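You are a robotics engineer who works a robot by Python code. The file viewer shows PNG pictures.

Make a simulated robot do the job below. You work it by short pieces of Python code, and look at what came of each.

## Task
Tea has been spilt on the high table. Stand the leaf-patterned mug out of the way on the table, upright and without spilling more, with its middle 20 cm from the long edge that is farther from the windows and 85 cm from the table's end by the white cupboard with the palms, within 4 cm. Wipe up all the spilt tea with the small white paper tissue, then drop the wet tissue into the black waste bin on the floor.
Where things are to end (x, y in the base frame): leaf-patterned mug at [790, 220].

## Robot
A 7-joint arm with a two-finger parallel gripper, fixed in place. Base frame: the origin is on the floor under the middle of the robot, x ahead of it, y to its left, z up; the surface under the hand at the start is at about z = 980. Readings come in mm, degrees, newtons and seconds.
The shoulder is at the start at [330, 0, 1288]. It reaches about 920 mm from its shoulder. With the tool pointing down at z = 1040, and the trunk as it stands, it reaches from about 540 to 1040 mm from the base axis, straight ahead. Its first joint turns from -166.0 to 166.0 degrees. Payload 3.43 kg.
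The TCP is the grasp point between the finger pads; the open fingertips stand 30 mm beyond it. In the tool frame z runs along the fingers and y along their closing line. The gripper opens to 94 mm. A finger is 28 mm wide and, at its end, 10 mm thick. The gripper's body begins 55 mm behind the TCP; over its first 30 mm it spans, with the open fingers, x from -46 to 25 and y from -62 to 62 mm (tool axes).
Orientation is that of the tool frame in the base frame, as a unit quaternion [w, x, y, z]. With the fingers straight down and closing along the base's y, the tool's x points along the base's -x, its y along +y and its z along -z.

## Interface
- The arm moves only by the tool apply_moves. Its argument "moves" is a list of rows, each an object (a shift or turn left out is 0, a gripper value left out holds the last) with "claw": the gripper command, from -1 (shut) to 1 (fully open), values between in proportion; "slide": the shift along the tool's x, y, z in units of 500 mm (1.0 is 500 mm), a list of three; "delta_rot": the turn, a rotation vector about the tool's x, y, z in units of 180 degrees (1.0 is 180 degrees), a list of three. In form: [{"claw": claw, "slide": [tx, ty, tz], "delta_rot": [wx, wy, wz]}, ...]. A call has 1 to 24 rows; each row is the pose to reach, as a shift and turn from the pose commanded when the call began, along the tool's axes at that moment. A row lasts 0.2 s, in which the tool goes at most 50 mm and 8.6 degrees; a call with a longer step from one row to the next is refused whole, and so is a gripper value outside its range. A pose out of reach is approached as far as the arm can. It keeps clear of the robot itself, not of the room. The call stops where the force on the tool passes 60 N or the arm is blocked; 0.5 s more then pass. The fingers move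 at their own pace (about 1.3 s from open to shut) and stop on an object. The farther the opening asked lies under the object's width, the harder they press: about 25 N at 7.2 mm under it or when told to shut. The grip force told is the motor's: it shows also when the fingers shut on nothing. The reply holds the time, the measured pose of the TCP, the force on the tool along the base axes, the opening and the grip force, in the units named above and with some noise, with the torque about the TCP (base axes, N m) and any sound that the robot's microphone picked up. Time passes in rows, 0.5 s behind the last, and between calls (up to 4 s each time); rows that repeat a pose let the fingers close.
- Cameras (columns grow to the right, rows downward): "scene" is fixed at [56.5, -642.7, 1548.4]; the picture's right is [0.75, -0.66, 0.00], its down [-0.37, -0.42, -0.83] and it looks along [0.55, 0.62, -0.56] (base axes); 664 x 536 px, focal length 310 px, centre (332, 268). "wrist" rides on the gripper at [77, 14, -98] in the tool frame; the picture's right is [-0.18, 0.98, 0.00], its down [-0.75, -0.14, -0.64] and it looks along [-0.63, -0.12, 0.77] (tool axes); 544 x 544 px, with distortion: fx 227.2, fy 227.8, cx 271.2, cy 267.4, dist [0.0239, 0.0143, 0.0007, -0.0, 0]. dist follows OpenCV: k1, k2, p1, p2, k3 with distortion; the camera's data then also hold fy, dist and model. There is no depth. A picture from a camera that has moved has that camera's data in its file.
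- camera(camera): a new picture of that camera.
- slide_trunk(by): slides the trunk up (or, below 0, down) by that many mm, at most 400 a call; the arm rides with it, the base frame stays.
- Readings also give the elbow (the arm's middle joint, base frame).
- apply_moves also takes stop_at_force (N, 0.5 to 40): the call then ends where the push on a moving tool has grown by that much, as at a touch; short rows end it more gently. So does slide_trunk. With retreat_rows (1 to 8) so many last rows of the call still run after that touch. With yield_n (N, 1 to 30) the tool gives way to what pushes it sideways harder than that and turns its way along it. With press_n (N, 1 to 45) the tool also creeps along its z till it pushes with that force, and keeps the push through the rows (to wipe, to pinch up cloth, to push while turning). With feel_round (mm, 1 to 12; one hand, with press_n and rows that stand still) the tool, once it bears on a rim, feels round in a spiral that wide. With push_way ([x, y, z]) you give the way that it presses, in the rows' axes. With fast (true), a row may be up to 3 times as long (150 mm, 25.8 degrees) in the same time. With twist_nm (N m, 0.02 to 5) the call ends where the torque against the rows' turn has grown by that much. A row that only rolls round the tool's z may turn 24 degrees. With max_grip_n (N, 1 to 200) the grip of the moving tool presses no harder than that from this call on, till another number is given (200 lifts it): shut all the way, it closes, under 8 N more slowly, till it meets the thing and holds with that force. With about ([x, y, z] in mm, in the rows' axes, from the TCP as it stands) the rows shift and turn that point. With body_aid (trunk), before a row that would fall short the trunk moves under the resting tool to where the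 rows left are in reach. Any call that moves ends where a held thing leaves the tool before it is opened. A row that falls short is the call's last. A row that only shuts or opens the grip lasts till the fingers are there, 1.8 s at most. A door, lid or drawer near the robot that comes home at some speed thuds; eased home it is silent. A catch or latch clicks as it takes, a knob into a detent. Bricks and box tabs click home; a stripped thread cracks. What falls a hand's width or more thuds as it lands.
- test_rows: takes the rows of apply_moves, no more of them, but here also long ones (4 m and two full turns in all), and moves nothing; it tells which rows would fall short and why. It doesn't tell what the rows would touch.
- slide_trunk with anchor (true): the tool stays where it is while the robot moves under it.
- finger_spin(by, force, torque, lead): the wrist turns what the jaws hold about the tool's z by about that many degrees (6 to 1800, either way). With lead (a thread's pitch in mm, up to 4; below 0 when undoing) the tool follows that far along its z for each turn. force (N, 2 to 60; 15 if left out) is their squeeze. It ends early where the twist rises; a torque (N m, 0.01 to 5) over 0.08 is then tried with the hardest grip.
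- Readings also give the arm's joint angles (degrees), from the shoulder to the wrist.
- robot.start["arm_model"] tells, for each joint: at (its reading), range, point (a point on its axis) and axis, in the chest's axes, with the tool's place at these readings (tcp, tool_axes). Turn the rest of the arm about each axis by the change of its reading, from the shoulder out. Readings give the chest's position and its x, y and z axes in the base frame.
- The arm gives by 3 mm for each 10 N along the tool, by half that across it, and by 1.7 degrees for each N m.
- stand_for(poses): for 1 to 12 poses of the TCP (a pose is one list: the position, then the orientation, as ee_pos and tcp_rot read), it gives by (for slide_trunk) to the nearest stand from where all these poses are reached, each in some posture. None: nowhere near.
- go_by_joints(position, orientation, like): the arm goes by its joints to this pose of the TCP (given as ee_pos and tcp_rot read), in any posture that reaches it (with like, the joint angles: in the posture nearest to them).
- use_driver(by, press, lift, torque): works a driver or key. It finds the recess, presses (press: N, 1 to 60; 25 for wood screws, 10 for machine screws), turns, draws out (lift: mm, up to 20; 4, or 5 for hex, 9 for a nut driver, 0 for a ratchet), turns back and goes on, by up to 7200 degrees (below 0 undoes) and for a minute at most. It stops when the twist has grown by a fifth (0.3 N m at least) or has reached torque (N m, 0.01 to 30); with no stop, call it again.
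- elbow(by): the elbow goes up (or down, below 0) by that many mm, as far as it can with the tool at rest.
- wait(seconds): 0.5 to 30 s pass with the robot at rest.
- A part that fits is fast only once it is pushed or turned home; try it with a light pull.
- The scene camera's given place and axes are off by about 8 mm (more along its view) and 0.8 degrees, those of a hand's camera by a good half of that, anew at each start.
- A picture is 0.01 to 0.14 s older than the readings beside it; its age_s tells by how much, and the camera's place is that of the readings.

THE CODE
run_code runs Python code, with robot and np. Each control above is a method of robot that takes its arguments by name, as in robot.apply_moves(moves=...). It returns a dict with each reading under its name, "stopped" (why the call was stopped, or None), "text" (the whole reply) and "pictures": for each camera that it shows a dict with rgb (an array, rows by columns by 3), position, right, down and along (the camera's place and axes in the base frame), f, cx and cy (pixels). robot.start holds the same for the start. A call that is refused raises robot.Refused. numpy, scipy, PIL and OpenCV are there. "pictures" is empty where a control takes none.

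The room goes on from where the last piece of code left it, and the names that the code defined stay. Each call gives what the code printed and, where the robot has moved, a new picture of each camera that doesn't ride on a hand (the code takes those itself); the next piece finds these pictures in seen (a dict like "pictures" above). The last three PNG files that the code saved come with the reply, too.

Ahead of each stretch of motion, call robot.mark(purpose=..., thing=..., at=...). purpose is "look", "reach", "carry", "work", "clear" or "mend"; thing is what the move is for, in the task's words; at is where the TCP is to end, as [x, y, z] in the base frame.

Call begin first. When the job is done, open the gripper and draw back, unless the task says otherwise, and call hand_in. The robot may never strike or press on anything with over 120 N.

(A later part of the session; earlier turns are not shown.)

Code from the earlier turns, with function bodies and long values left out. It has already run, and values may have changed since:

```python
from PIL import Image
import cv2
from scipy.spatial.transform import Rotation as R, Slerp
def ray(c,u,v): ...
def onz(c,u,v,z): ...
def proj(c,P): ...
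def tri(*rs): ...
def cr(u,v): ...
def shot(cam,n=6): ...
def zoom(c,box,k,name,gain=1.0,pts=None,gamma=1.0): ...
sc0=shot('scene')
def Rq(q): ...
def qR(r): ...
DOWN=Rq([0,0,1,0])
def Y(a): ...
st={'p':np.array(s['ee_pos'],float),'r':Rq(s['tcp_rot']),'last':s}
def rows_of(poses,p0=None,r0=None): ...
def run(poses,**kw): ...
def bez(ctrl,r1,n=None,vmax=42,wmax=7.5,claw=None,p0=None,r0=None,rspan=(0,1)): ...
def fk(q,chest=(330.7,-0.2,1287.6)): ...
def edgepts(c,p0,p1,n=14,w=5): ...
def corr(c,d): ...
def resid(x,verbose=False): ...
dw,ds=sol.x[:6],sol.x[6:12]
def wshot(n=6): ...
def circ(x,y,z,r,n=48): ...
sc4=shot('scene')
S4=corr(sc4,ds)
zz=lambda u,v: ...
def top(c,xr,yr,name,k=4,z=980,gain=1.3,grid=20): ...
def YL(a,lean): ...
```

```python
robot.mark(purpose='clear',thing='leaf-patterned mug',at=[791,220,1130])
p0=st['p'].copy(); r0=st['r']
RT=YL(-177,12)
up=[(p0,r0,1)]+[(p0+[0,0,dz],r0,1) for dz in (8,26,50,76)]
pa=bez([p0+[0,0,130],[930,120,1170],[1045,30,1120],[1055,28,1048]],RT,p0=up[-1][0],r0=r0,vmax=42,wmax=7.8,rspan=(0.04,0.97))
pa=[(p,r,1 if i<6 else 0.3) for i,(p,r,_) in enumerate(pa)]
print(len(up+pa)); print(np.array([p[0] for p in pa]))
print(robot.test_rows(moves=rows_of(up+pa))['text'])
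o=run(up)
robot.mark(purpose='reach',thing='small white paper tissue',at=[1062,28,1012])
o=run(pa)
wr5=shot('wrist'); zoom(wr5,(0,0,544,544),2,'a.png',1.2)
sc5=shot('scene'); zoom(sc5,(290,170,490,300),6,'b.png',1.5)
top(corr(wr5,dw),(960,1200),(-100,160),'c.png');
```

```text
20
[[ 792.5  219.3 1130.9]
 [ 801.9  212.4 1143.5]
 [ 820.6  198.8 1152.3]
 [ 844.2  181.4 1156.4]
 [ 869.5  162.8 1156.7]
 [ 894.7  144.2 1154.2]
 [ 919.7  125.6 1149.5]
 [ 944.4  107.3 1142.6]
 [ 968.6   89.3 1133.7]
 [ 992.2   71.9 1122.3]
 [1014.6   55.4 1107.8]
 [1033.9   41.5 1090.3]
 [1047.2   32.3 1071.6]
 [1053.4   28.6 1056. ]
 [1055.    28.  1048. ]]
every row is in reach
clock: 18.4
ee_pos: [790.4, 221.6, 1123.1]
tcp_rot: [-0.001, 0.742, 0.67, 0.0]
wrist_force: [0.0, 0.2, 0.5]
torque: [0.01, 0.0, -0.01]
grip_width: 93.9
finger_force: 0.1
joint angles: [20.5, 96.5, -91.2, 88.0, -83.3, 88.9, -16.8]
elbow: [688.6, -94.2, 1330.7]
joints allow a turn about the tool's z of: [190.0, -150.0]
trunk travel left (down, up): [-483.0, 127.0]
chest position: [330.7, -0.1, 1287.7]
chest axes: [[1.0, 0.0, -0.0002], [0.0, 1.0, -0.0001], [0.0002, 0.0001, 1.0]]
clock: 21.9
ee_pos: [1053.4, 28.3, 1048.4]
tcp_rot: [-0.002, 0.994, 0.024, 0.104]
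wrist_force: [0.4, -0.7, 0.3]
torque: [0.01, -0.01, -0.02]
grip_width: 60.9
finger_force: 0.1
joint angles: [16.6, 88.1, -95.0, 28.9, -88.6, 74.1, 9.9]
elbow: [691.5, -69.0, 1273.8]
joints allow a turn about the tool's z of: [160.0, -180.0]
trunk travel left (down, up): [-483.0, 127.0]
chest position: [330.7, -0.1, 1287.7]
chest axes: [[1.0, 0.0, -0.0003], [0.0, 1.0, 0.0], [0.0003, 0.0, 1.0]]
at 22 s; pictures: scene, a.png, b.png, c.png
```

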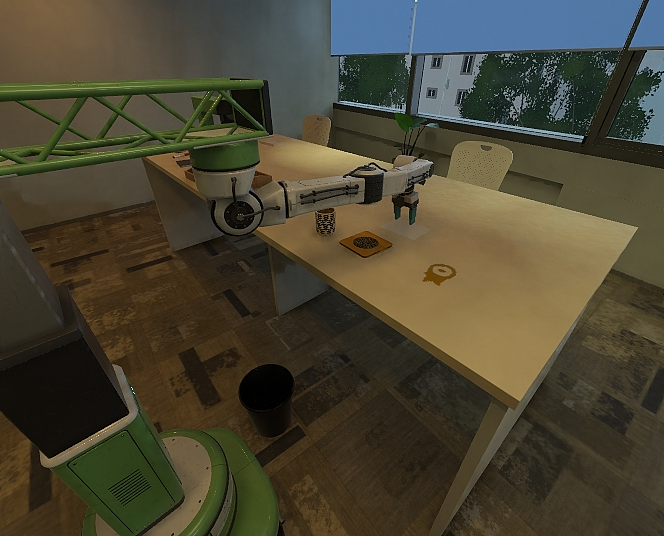

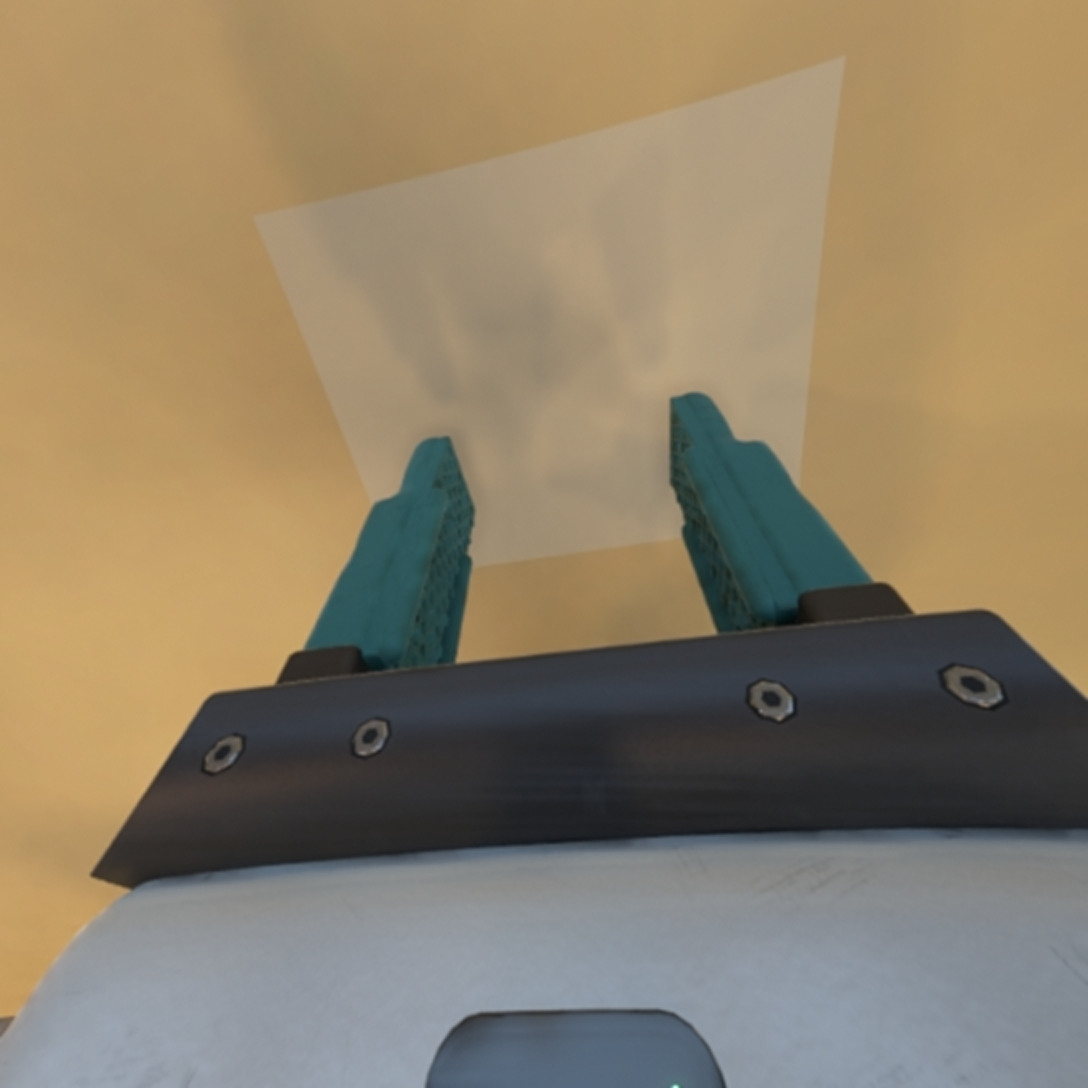

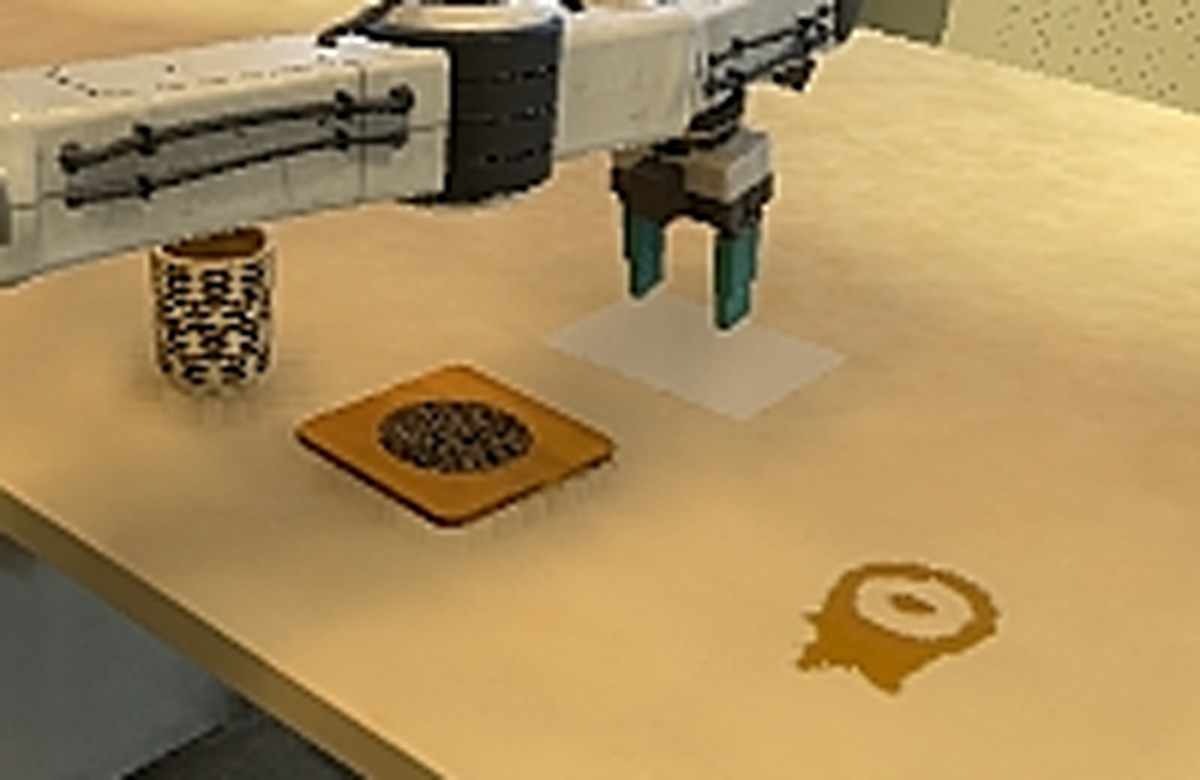

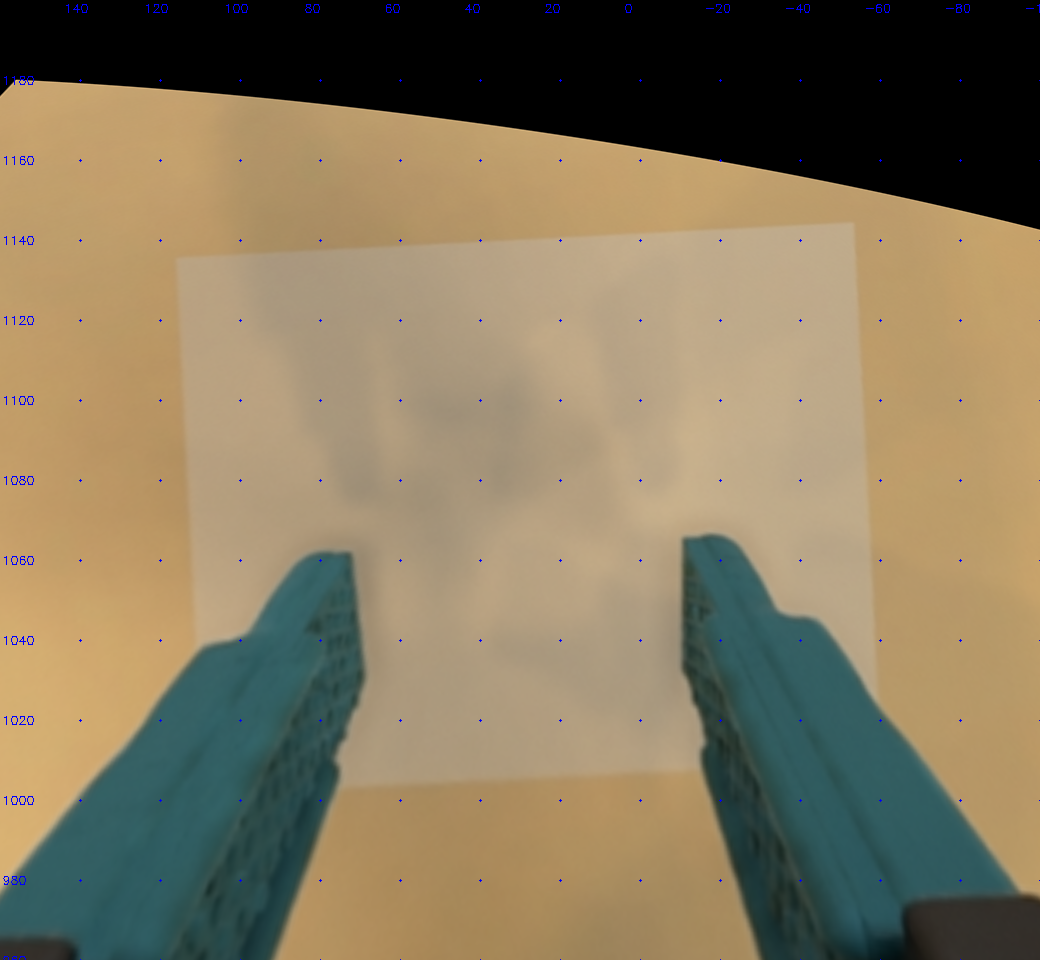

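```python
robot.mark(purpose='reach',thing='small white paper tissue',at=[1062,27,1012])
o=run([([x,27,z],RT,0.3) for x,z in [(1058,1036),(1061,1024),(1062,1018),(1062,1015),(1062,1013),(1062,1011),(1062,1009),(1062,1007),(1062,1005)]],stop_at_force=3)
if o['stopped']:
    robot.mark(purpose='work',thing='small white paper tissue',at=[1062,27,1012])
    o=robot.apply_moves(moves=[{'claw':0.3}]*2+[{'claw':-1}]*2,press_n=6)
    print(o['text']); st['p']=np.array(o['ee_pos']);st['r']=Rq(o['tcp_rot'])
wr6=shot('wrist'); zoom(wr6,(0,0,544,544),2,'a.png',1.2)
sc6=shot('scene'); zoom(sc6,(340,180,490,300),8,'b.png',1.5);
```

```text
clock: 24.3
ee_pos: [1060.1, 27.7, 1014.1]
tcp_rot: [-0.001, 0.994, 0.024, 0.105]
wrist_force: [-0.2, 0.0, 2.0]
torque: [0.02, 0.01, -0.02]
grip_width: 60.9
finger_force: 0.0
joint angles: [12.9, 84.8, -94.8, 20.6, -88.4, 71.5, 5.2]
elbow: [698.2, -45.4, 1250.3]
joints allow a turn about the tool's z of: [160.0, -170.0]
trunk travel left (down, up): [-483.0, 127.0]
chest position: [330.7, -0.2, 1287.7]
chest axes: [[1.0, 0.0, -0.0002], [0.0, 1.0, 0.0], [0.0002, 0.0, 1.0]]
stopped in row 7: the force on the tool changed by as much as was asked; the commanded pose now lies on the row's line, as far along as the tool got
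clock: 27.1
ee_pos: [1060.1, 28.2, 1014.0]
tcp_rot: [-0.004, 0.994, 0.024, 0.105]
wrist_force: [-1.3, -0.4, 4.2]
mean force: [-0.12, -0.04, 5.56]
torque: [0.01, 0.05, -0.02]
grip_width: 1.8
finger_force: 25.4
joint angles: [12.9, 84.8, -94.8, 20.7, -88.4, 71.4, 5.4]
elbow: [698.2, -45.4, 1250.3]
joints allow a turn about the tool's z of: [160.0, -170.0]
trunk travel left (down, up): [-483.0, 127.0]
chest position: [330.5, -0.2, 1287.7]
chest axes: [[1.0, 0.0, -0.0001], [0.0, 1.0, 0.0], [0.0001, 0.0, 1.0]]
at 27 s; pictures: scene, a.png, b.png
```

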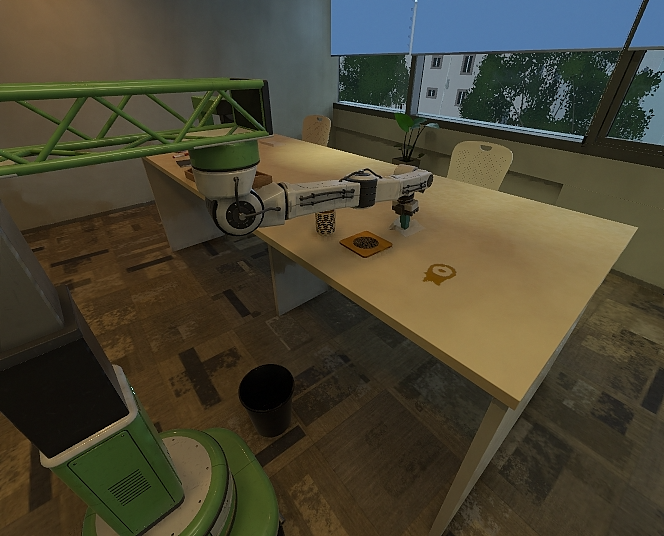

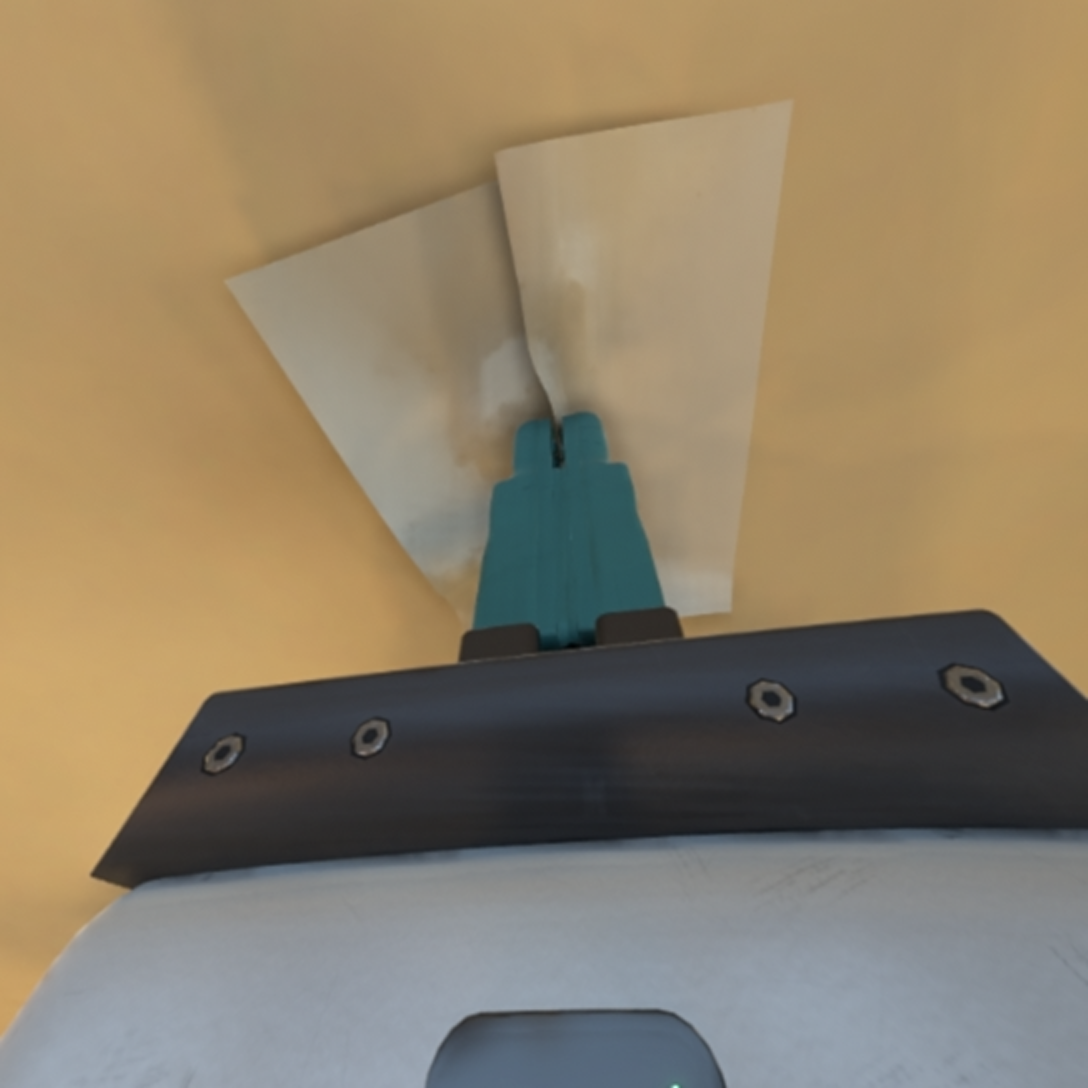

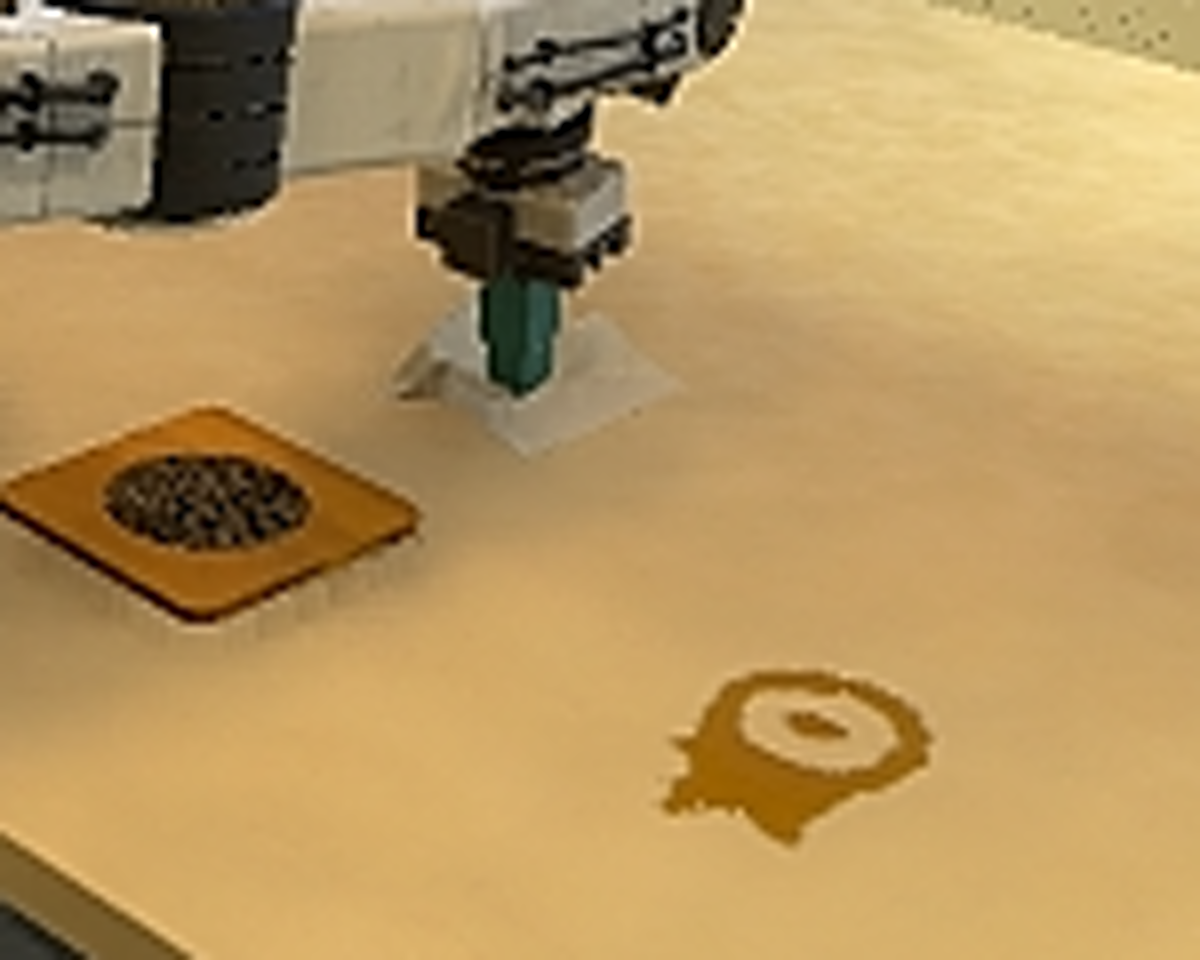

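```python
robot.mark(purpose='carry',thing='small white paper tissue',at=[965,-252,1020])
RW=Y(-180)
o=run(bez([[1056,26,1055],[1050,-120,1055],[1020,-252,1050],[965,-252,1022]],RW,vmax=34,claw=-1,rspan=(0.1,0.95)))
wr7=shot('wrist'); zoom(wr7,(0,0,544,544),2,'a.png',1.2)
sc7=shot('scene'); zoom(sc7,(390,210,500,300),10,'b.png',1.5);
```

```text
clock: 31.0
ee_pos: [966.6, -252.7, 1018.4]
tcp_rot: [0.001, 1.0, 0.0, 0.001]
wrist_force: [-0.5, 0.0, -0.5]
torque: [-0.01, 0.01, 0.02]
grip_width: 1.8
finger_force: 25.4
joint angles: [36.2, 94.5, -136.7, 28.8, -45.5, 73.7, -16.0]
elbow: [644.0, -196.7, 1290.4]
joints allow a turn about the tool's z of: [190.0, -150.0]
trunk travel left (down, up): [-483.0, 127.0]
chest position: [330.1, 0.7, 1288.0]
chest axes: [[1.0, 0.0001, -0.0003], [-0.0001, 1.0, 0.0], [0.0003, 0.0, 1.0]]
at 31 s; pictures: scene, a.png, b.png
```

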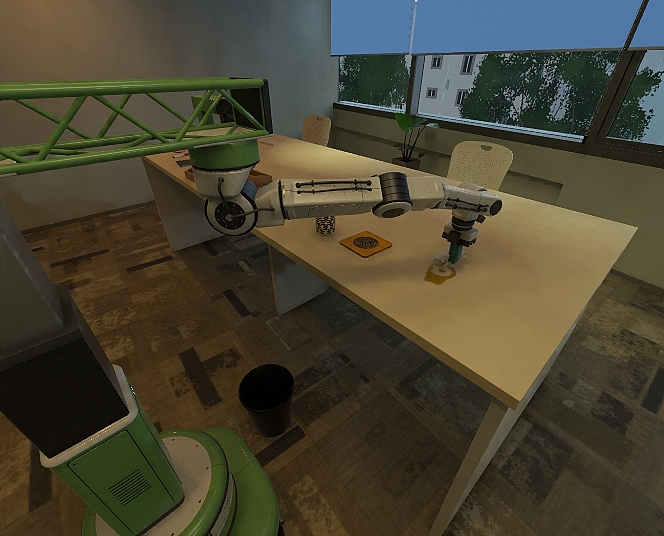

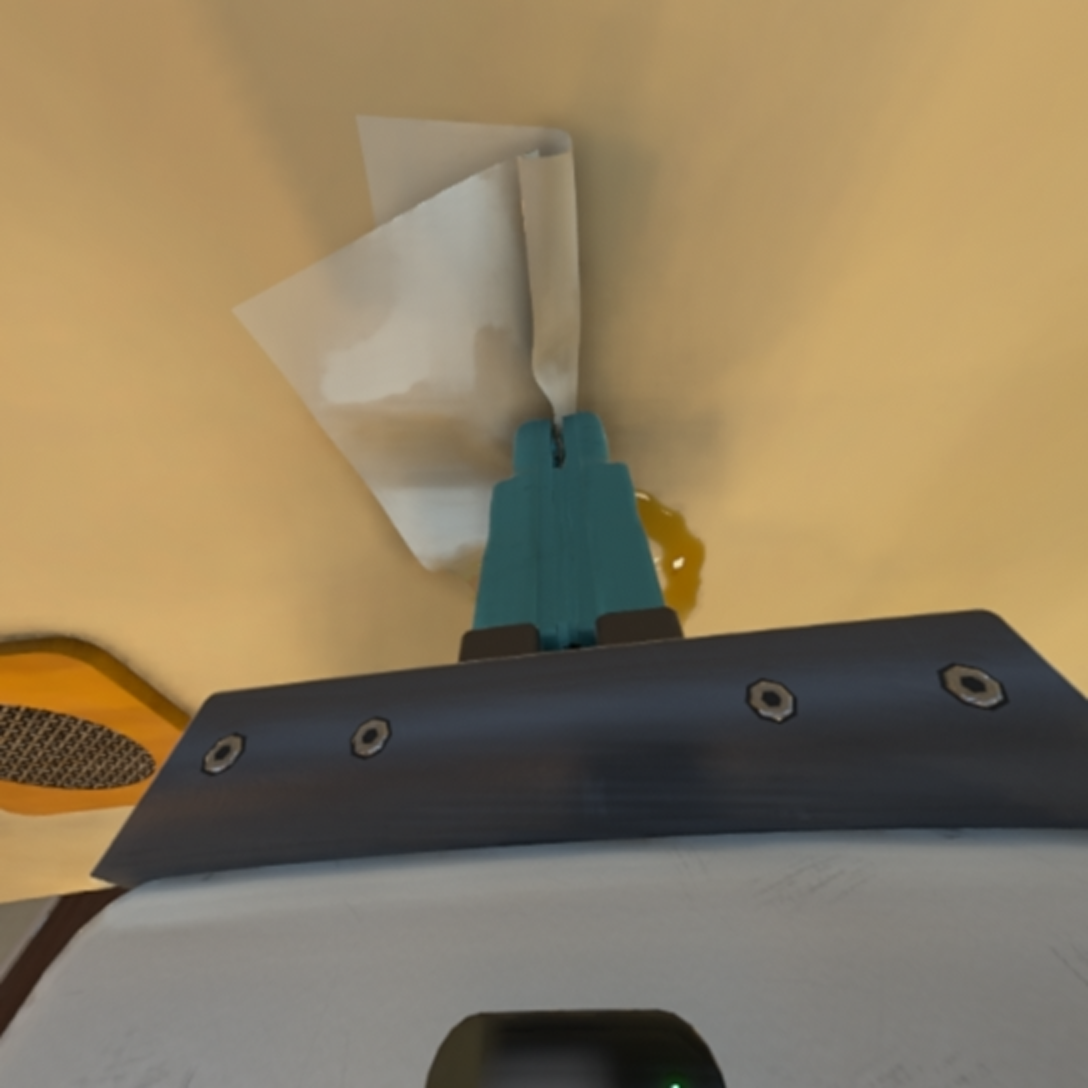

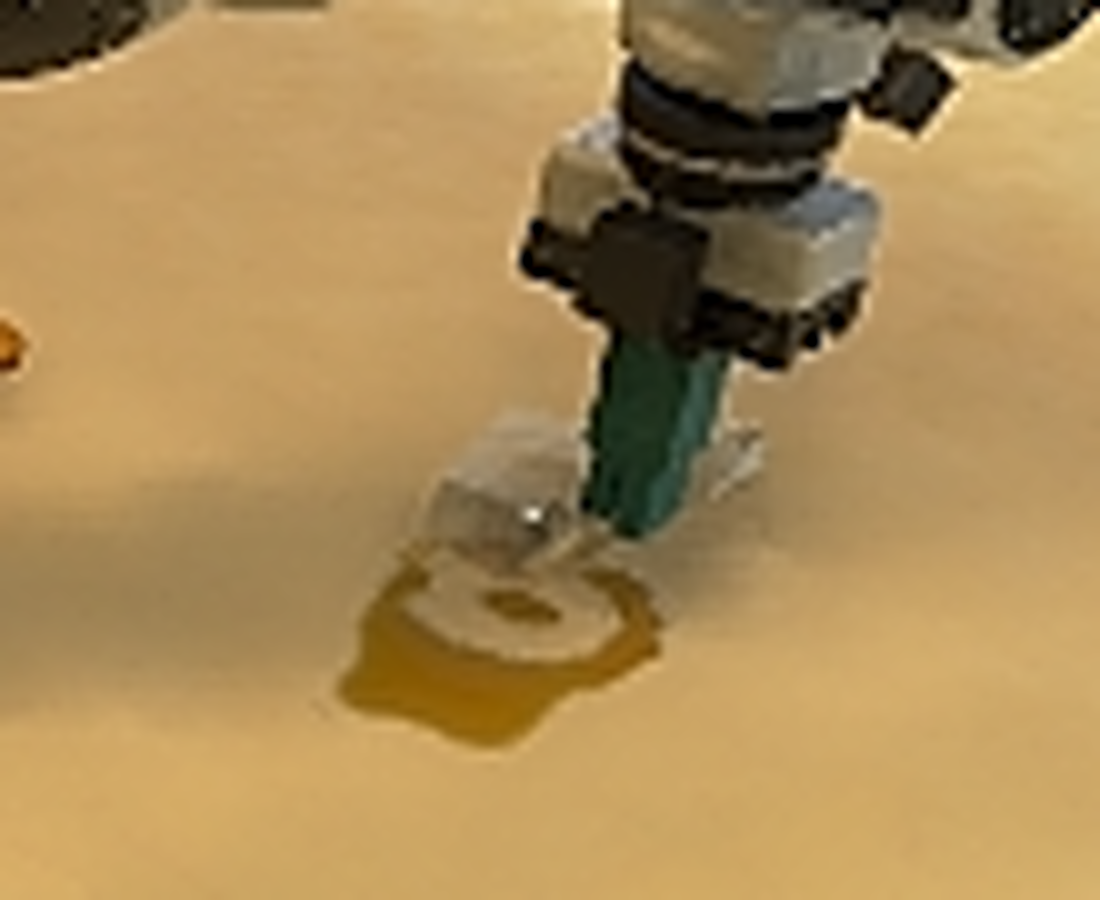

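```python
from scipy.interpolate import CubicSpline
def wipe(pts,step=9,press=3,r1=None,lead=0):
    P=np.array([st['p'][:2]]+list(pts),float)
    L=np.r_[0,np.cumsum(np.linalg.norm(np.diff(P,axis=0),axis=1))]
    n=int(np.ceil(L[-1]/step)); ss=np.linspace(0,L[-1],n+1)[1:]
    Q=np.c_[np.interp(ss,L,P[:,0]),np.interp(ss,L,P[:,1])]
    r1=RW if r1 is None else r1
    sl=Slerp([0,1],R.concatenate([st['r'],r1]))
    items=[(P[0],st['r'])]*lead+[(q,sl((i+1)/n)) for i,q in enumerate(Q)]
    k=int(np.ceil(len(items)/24)); m=int(np.ceil(len(items)/k))
    for i in range(0,len(items),m):
        o=run([([q[0],q[1],st['p'][2]],r,-1) for q,r in items[i:i+m]],press_n=press)
        if o['stopped']: break
    return o
def look(tag=None):
    w=shot('wrist'); c=shot('scene')
    zoom(w,(0,0,544,400),2,'a.png',1.2); zoom(c,(385,215,495,310),10,'b.png',1.5)
    top(corr(w,dw),(740,1020),(-380,-120),'c.png')
    return w,c
robot.mark(purpose='work',thing='spilt tea',at=[790,-298,1012])
o=run([([x,y,z],RW,-1) for x,y,z in [(966,-255,1015),(965,-257,1013),(965,-258,1011),(965,-259,1009),(965,-260,1007)]],stop_at_force=2)
o=wipe([(955,-280),(935,-296),(910,-300),(790,-298)])
wr8,sc8=look()
```

```text
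clock: 32.8
ee_pos: [965.1, -258.2, 1010.9]
tcp_rot: [0.001, 1.0, 0.0, 0.001]
wrist_force: [0.0, 0.9, 2.9]
torque: [0.03, -0.03, 0.0]
grip_width: 1.8
finger_force: 24.8
joint angles: [37.0, 92.4, -131.1, 26.9, -51.3, 74.9, -16.3]
elbow: [645.4, -201.7, 1277.0]
joints allow a turn about the tool's z of: [190.0, -150.0]
trunk travel left (down, up): [-483.0, 127.0]
chest position: [329.5, 0.1, 1289.0]
chest axes: [[1.0, 0.0, -0.0002], [0.0, 1.0, 0.0], [0.0002, 0.0, 1.0]]
stopped in row 5: the force on the tool changed by as much as was asked; the commanded pose now lies on the row's line, as far along as the tool got
clock: 37.6
ee_pos: [789.8, -298.9, 1010.7]
tcp_rot: [0.001, 1.0, 0.0, 0.002]
wrist_force: [1.0, 1.0, 2.9]
torque: [-0.01, -0.08, -0.02]
grip_width: 1.8
finger_force: 25.2
joint angles: [66.6, 107.5, -129.0, 79.3, -61.4, 57.5, -1.9]
elbow: [498.2, -321.9, 1377.7]
joints allow a turn about the tool's z of: [180.0, -170.0]
trunk travel left (down, up): [-483.0, 127.0]
chest position: [329.4, 0.2, 1289.1]
chest axes: [[1.0, 0.0001, -0.0001], [-0.0001, 1.0, 0.0], [0.0001, 0.0, 1.0]]
at 38 s; pictures: scene, a.png, b.png, c.png
```

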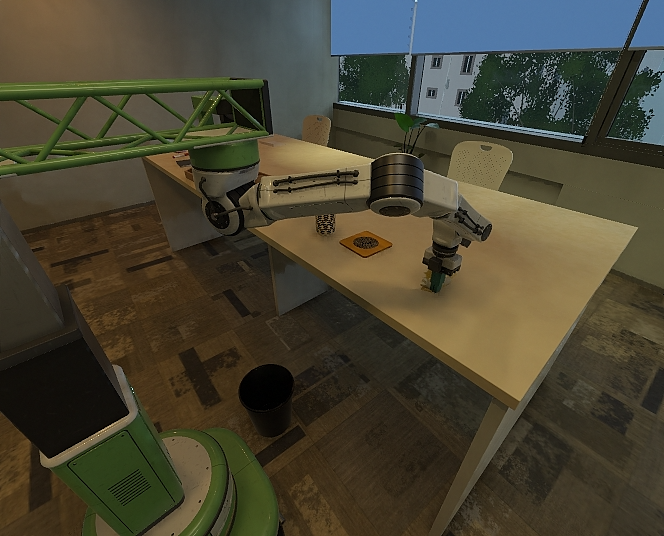

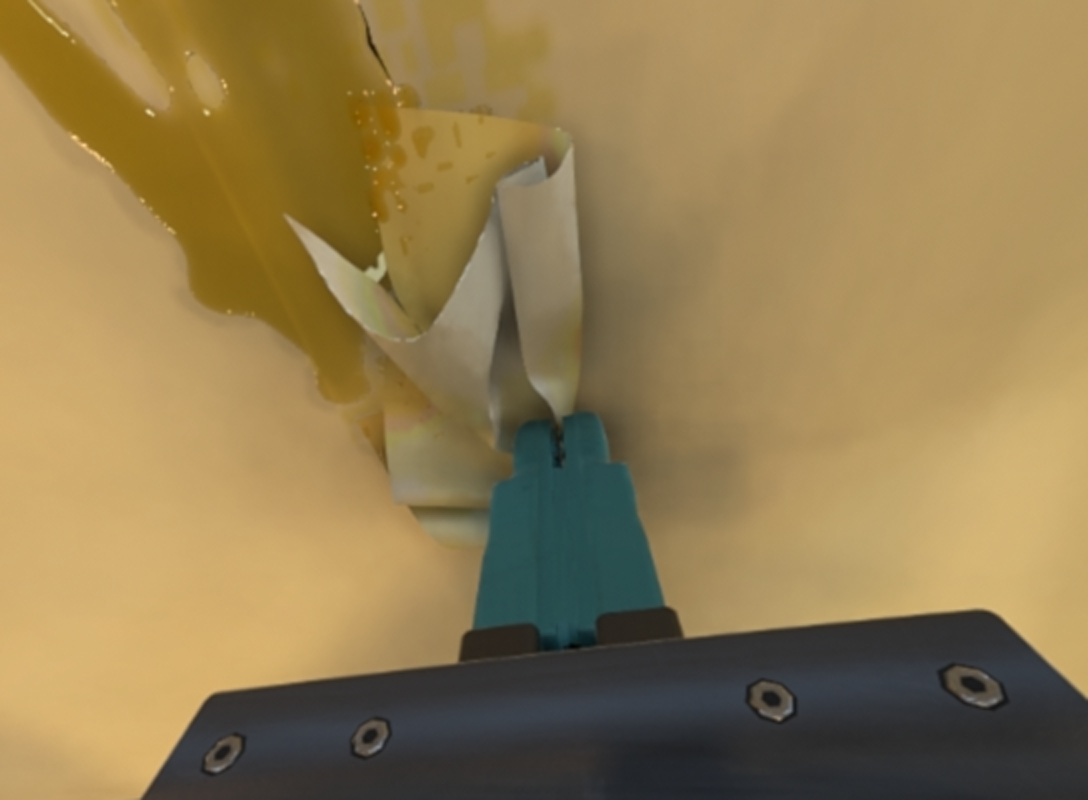

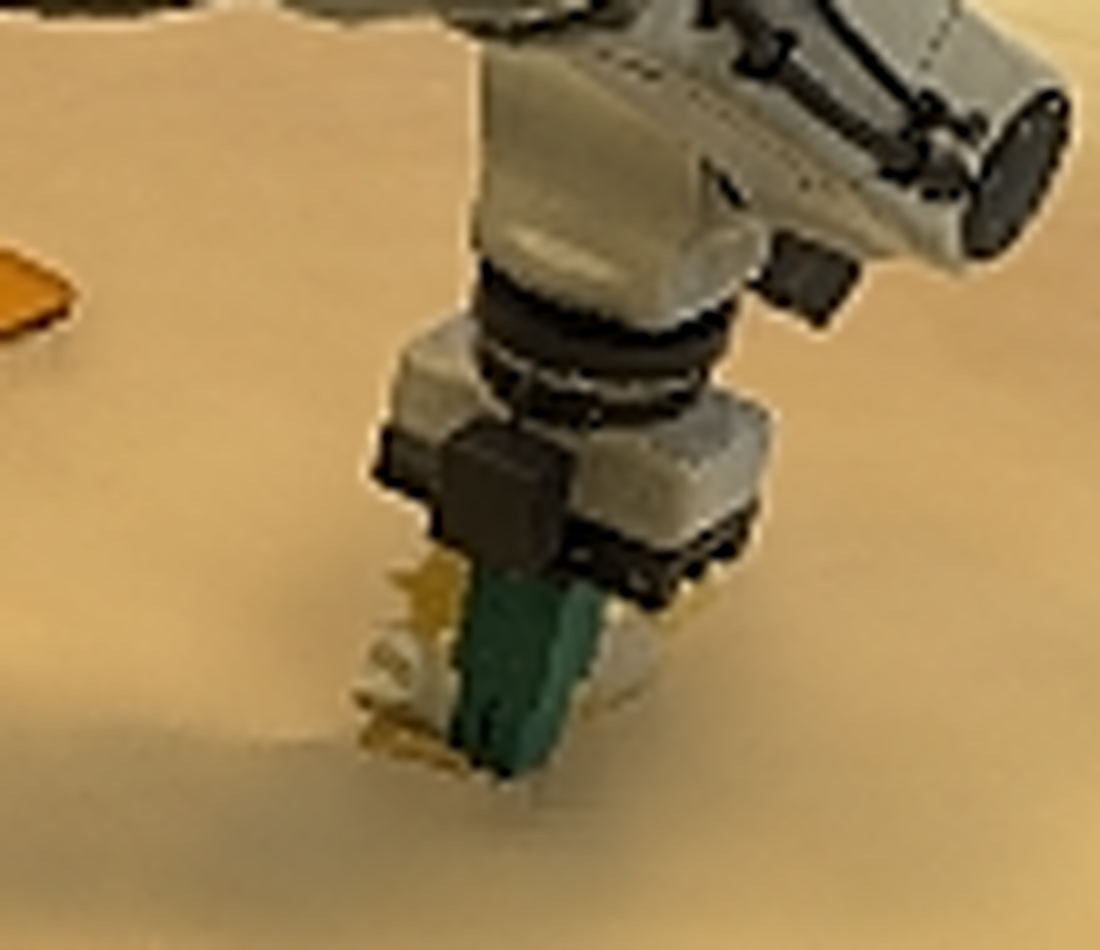

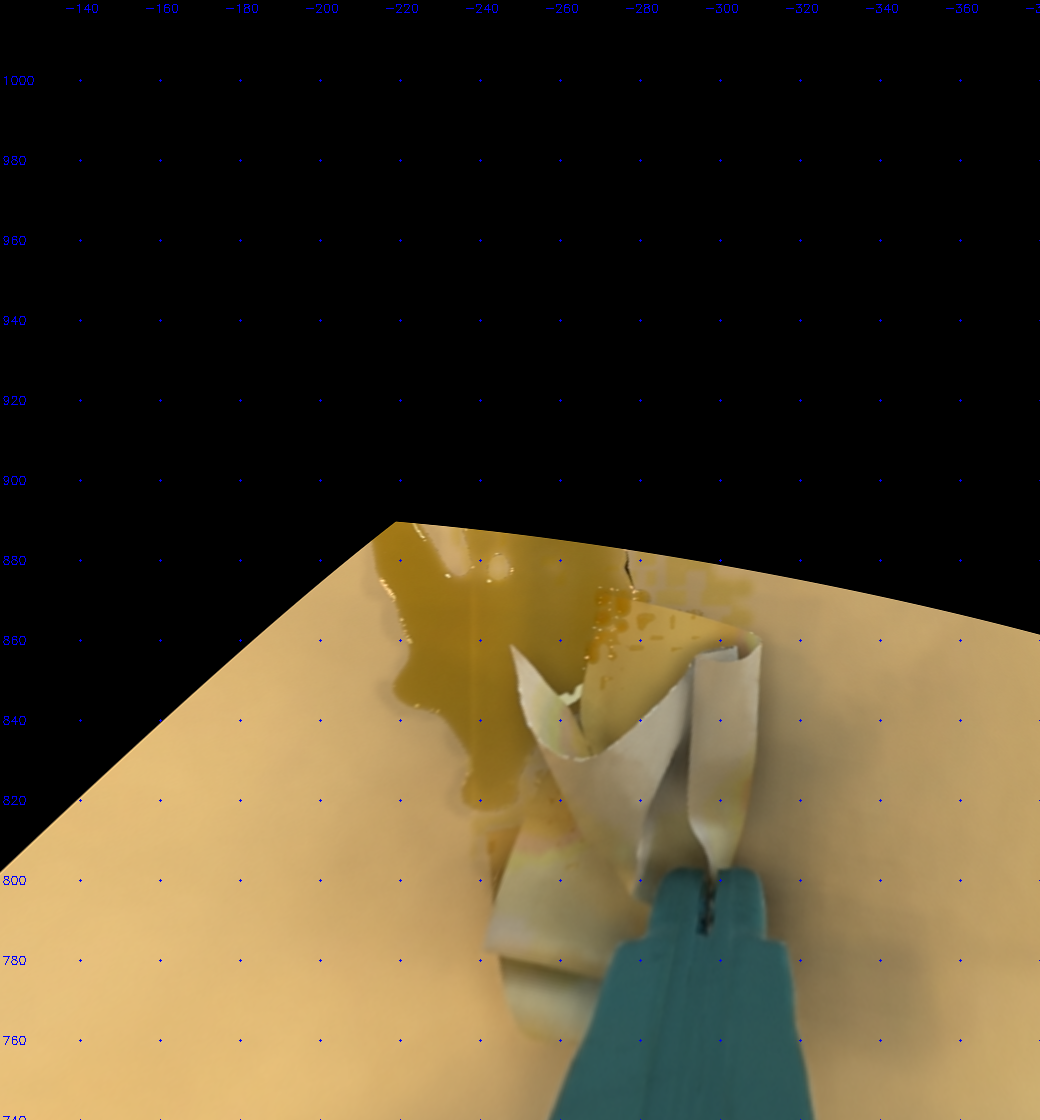

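```python
robot.mark(purpose='work',thing='spilt tea',at=[860,-203,1012])
o=run(bez([[792,-292,1060],[860,-265,1075]],RW,vmax=24,claw=-1))
wr9,sc9=look()
```

```text
clock: 39.2
ee_pos: [860.2, -264.8, 1074.9]
tcp_rot: [-0.003, 1.0, 0.0, -0.004]
wrist_force: [0.3, 0.8, 1.1]
torque: [0.02, -0.06, 0.02]
grip_width: 1.8
finger_force: 25.1
joint angles: [58.9, 106.0, -119.6, 67.2, -62.1, 71.1, -0.9]
elbow: [545.6, -290.2, 1372.2]
joints allow a turn about the tool's z of: [180.0, -170.0]
trunk travel left (down, up): [-483.0, 127.0]
chest position: [329.5, 0.1, 1288.9]
chest axes: [[1.0, -0.0001, -0.0003], [0.0001, 1.0, 0.0], [0.0003, 0.0, 1.0]]
at 40 s; pictures: scene, a.png, b.png, c.png
```

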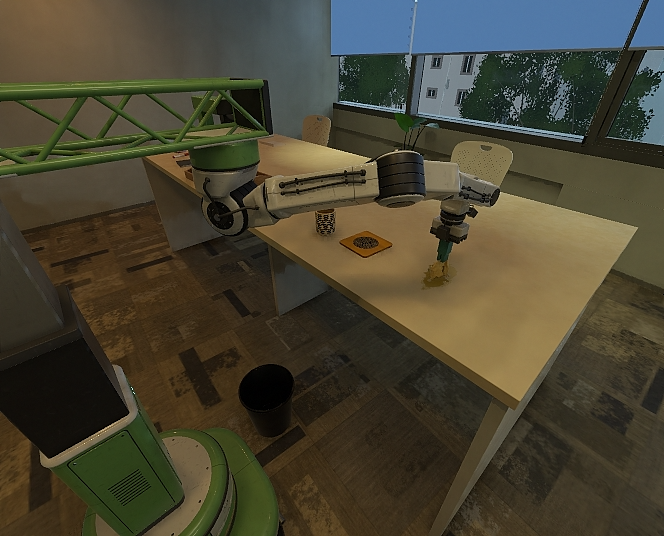

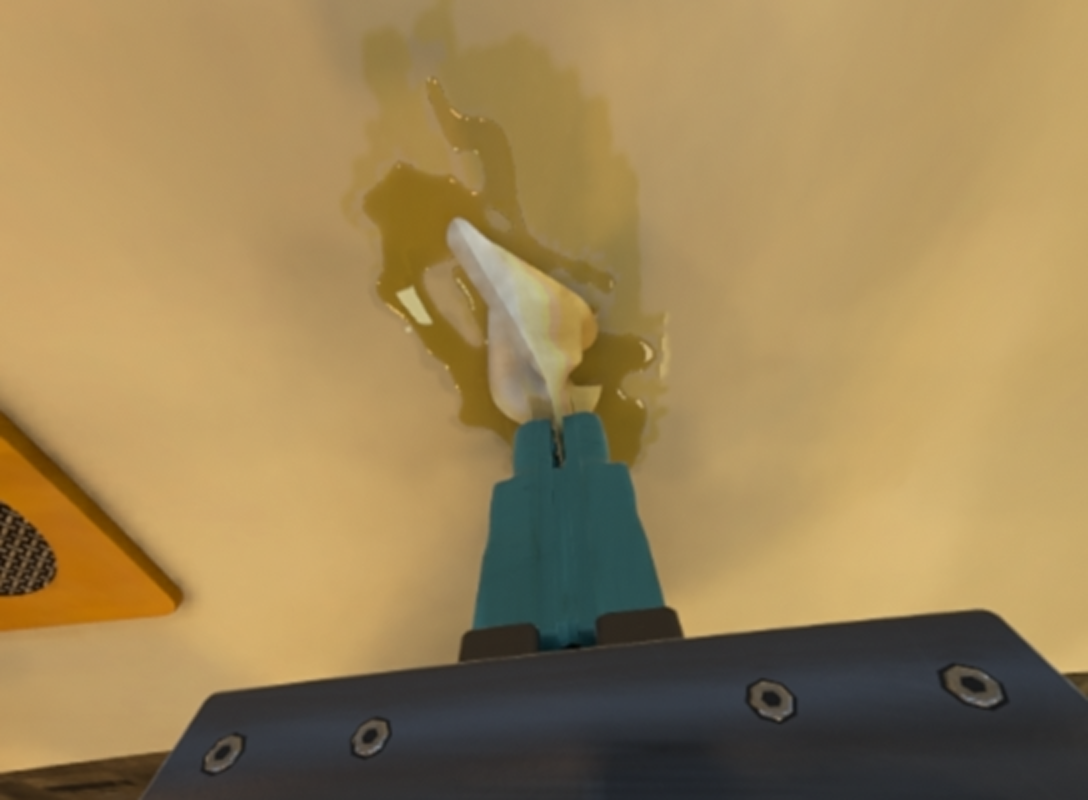

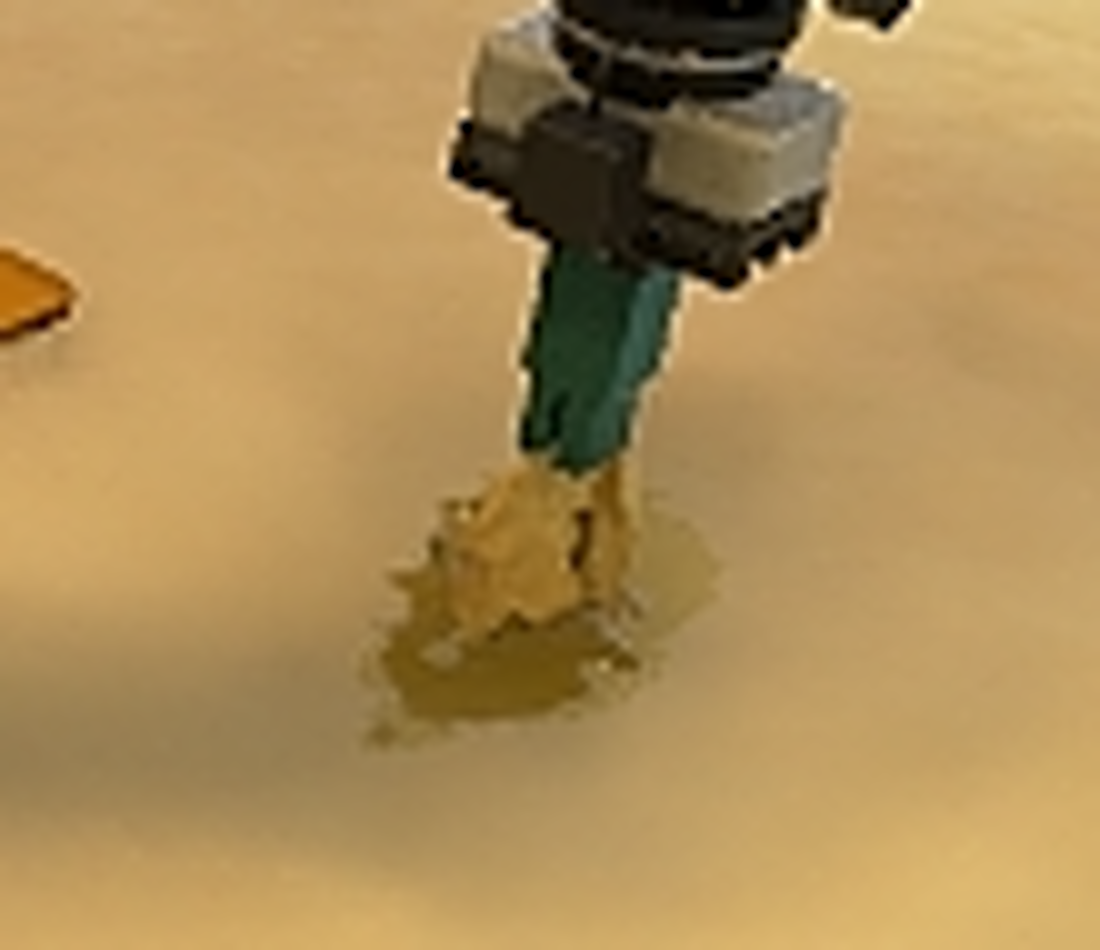

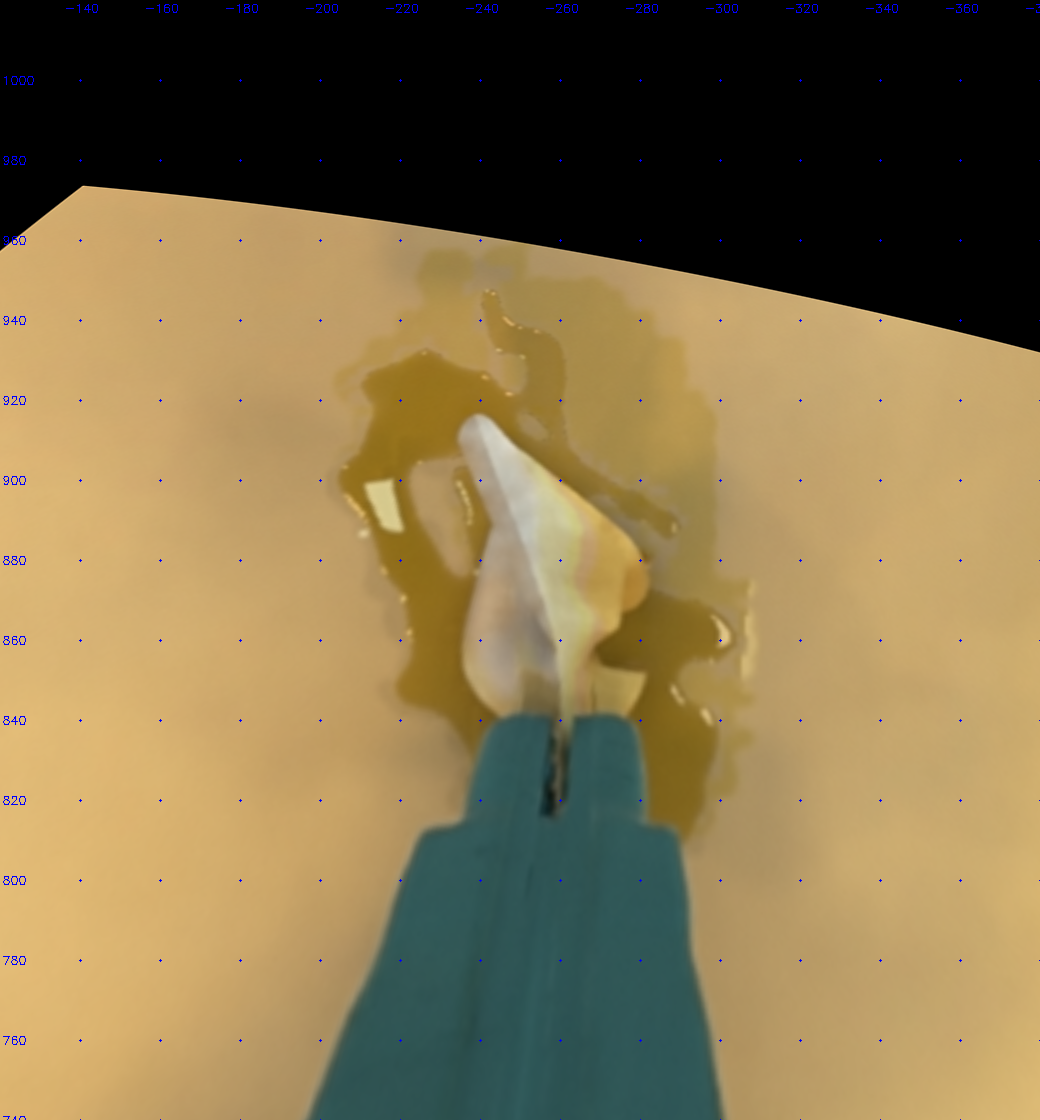

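```python
robot.mark(purpose='work',thing='spilt tea',at=[862,-215,1011])
o=run(bez([[861,-235,1055],[862,-215,1016]],RW,vmax=14,claw=-1))
o=run([([862,-215,1012],RW,-1)]*5,press_n=2)
wrA=shot('wrist')
o=robot.wait(seconds=4); print(o['text'])
wr10,sc10=look()
zoom(wrA,(0,0,544,400),2,'c.png',1.2);
```

```text
clock: 41.5
ee_pos: [862.1, -213.9, 1015.0]
tcp_rot: [-0.002, 1.0, 0.001, -0.003]
wrist_force: [-0.4, -0.2, 0.6]
torque: [0.0, 0.02, -0.01]
grip_width: 1.8
finger_force: 24.9
joint angles: [55.3, 102.1, -122.1, 71.5, -66.0, 65.1, 7.1]
elbow: [564.8, -282.3, 1349.7]
joints allow a turn about the tool's z of: [170.0, -180.0]
trunk travel left (down, up): [-483.0, 127.0]
chest position: [329.5, 0.1, 1288.9]
chest axes: [[1.0, 0.0, -0.0002], [0.0, 1.0, 0.0001], [0.0002, -0.0001, 1.0]]
clock: 42.8
ee_pos: [862.6, -214.1, 1010.8]
tcp_rot: [-0.002, 1.0, 0.0, -0.003]
wrist_force: [0.1, -0.5, 1.8]
mean force: [-0.26, -0.29, 3.38]
torque: [-0.01, 0.0, 0.06]
grip_width: 1.8
finger_force: 25.1
joint angles: [55.3, 101.9, -122.2, 71.4, -66.2, 64.8, 7.2]
elbow: [562.6, -283.1, 1346.6]
joints allow a turn about the tool's z of: [170.0, -180.0]
trunk travel left (down, up): [-483.0, 127.0]
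chest position: [329.4, 0.1, 1288.9]
chest axes: [[1.0, 0.0, -0.0002], [0.0, 1.0, 0.0001], [0.0002, -0.0001, 1.0]]
clock: 46.8
ee_pos: [862.4, -214.0, 1010.8]
tcp_rot: [-0.002, 1.0, 0.001, -0.003]
wrist_force: [0.1, -0.6, 1.4]
mean force: [0.46, -0.45, 1.79]
torque: [-0.02, 0.02, 0.04]
grip_width: 1.8
finger_force: 25.4
joint angles: [55.3, 101.9, -122.2, 71.4, -66.2, 64.9, 7.2]
elbow: [562.6, -283.1, 1346.6]
trunk travel left (down, up): [-483.0, 127.0]
chest position: [329.4, 0.1, 1288.9]
chest axes: [[1.0, 0.0, -0.0002], [0.0, 1.0, 0.0001], [0.0002, -0.0001, 1.0]]
at 47 s; pictures: scene, a.png, b.png, c.png
```

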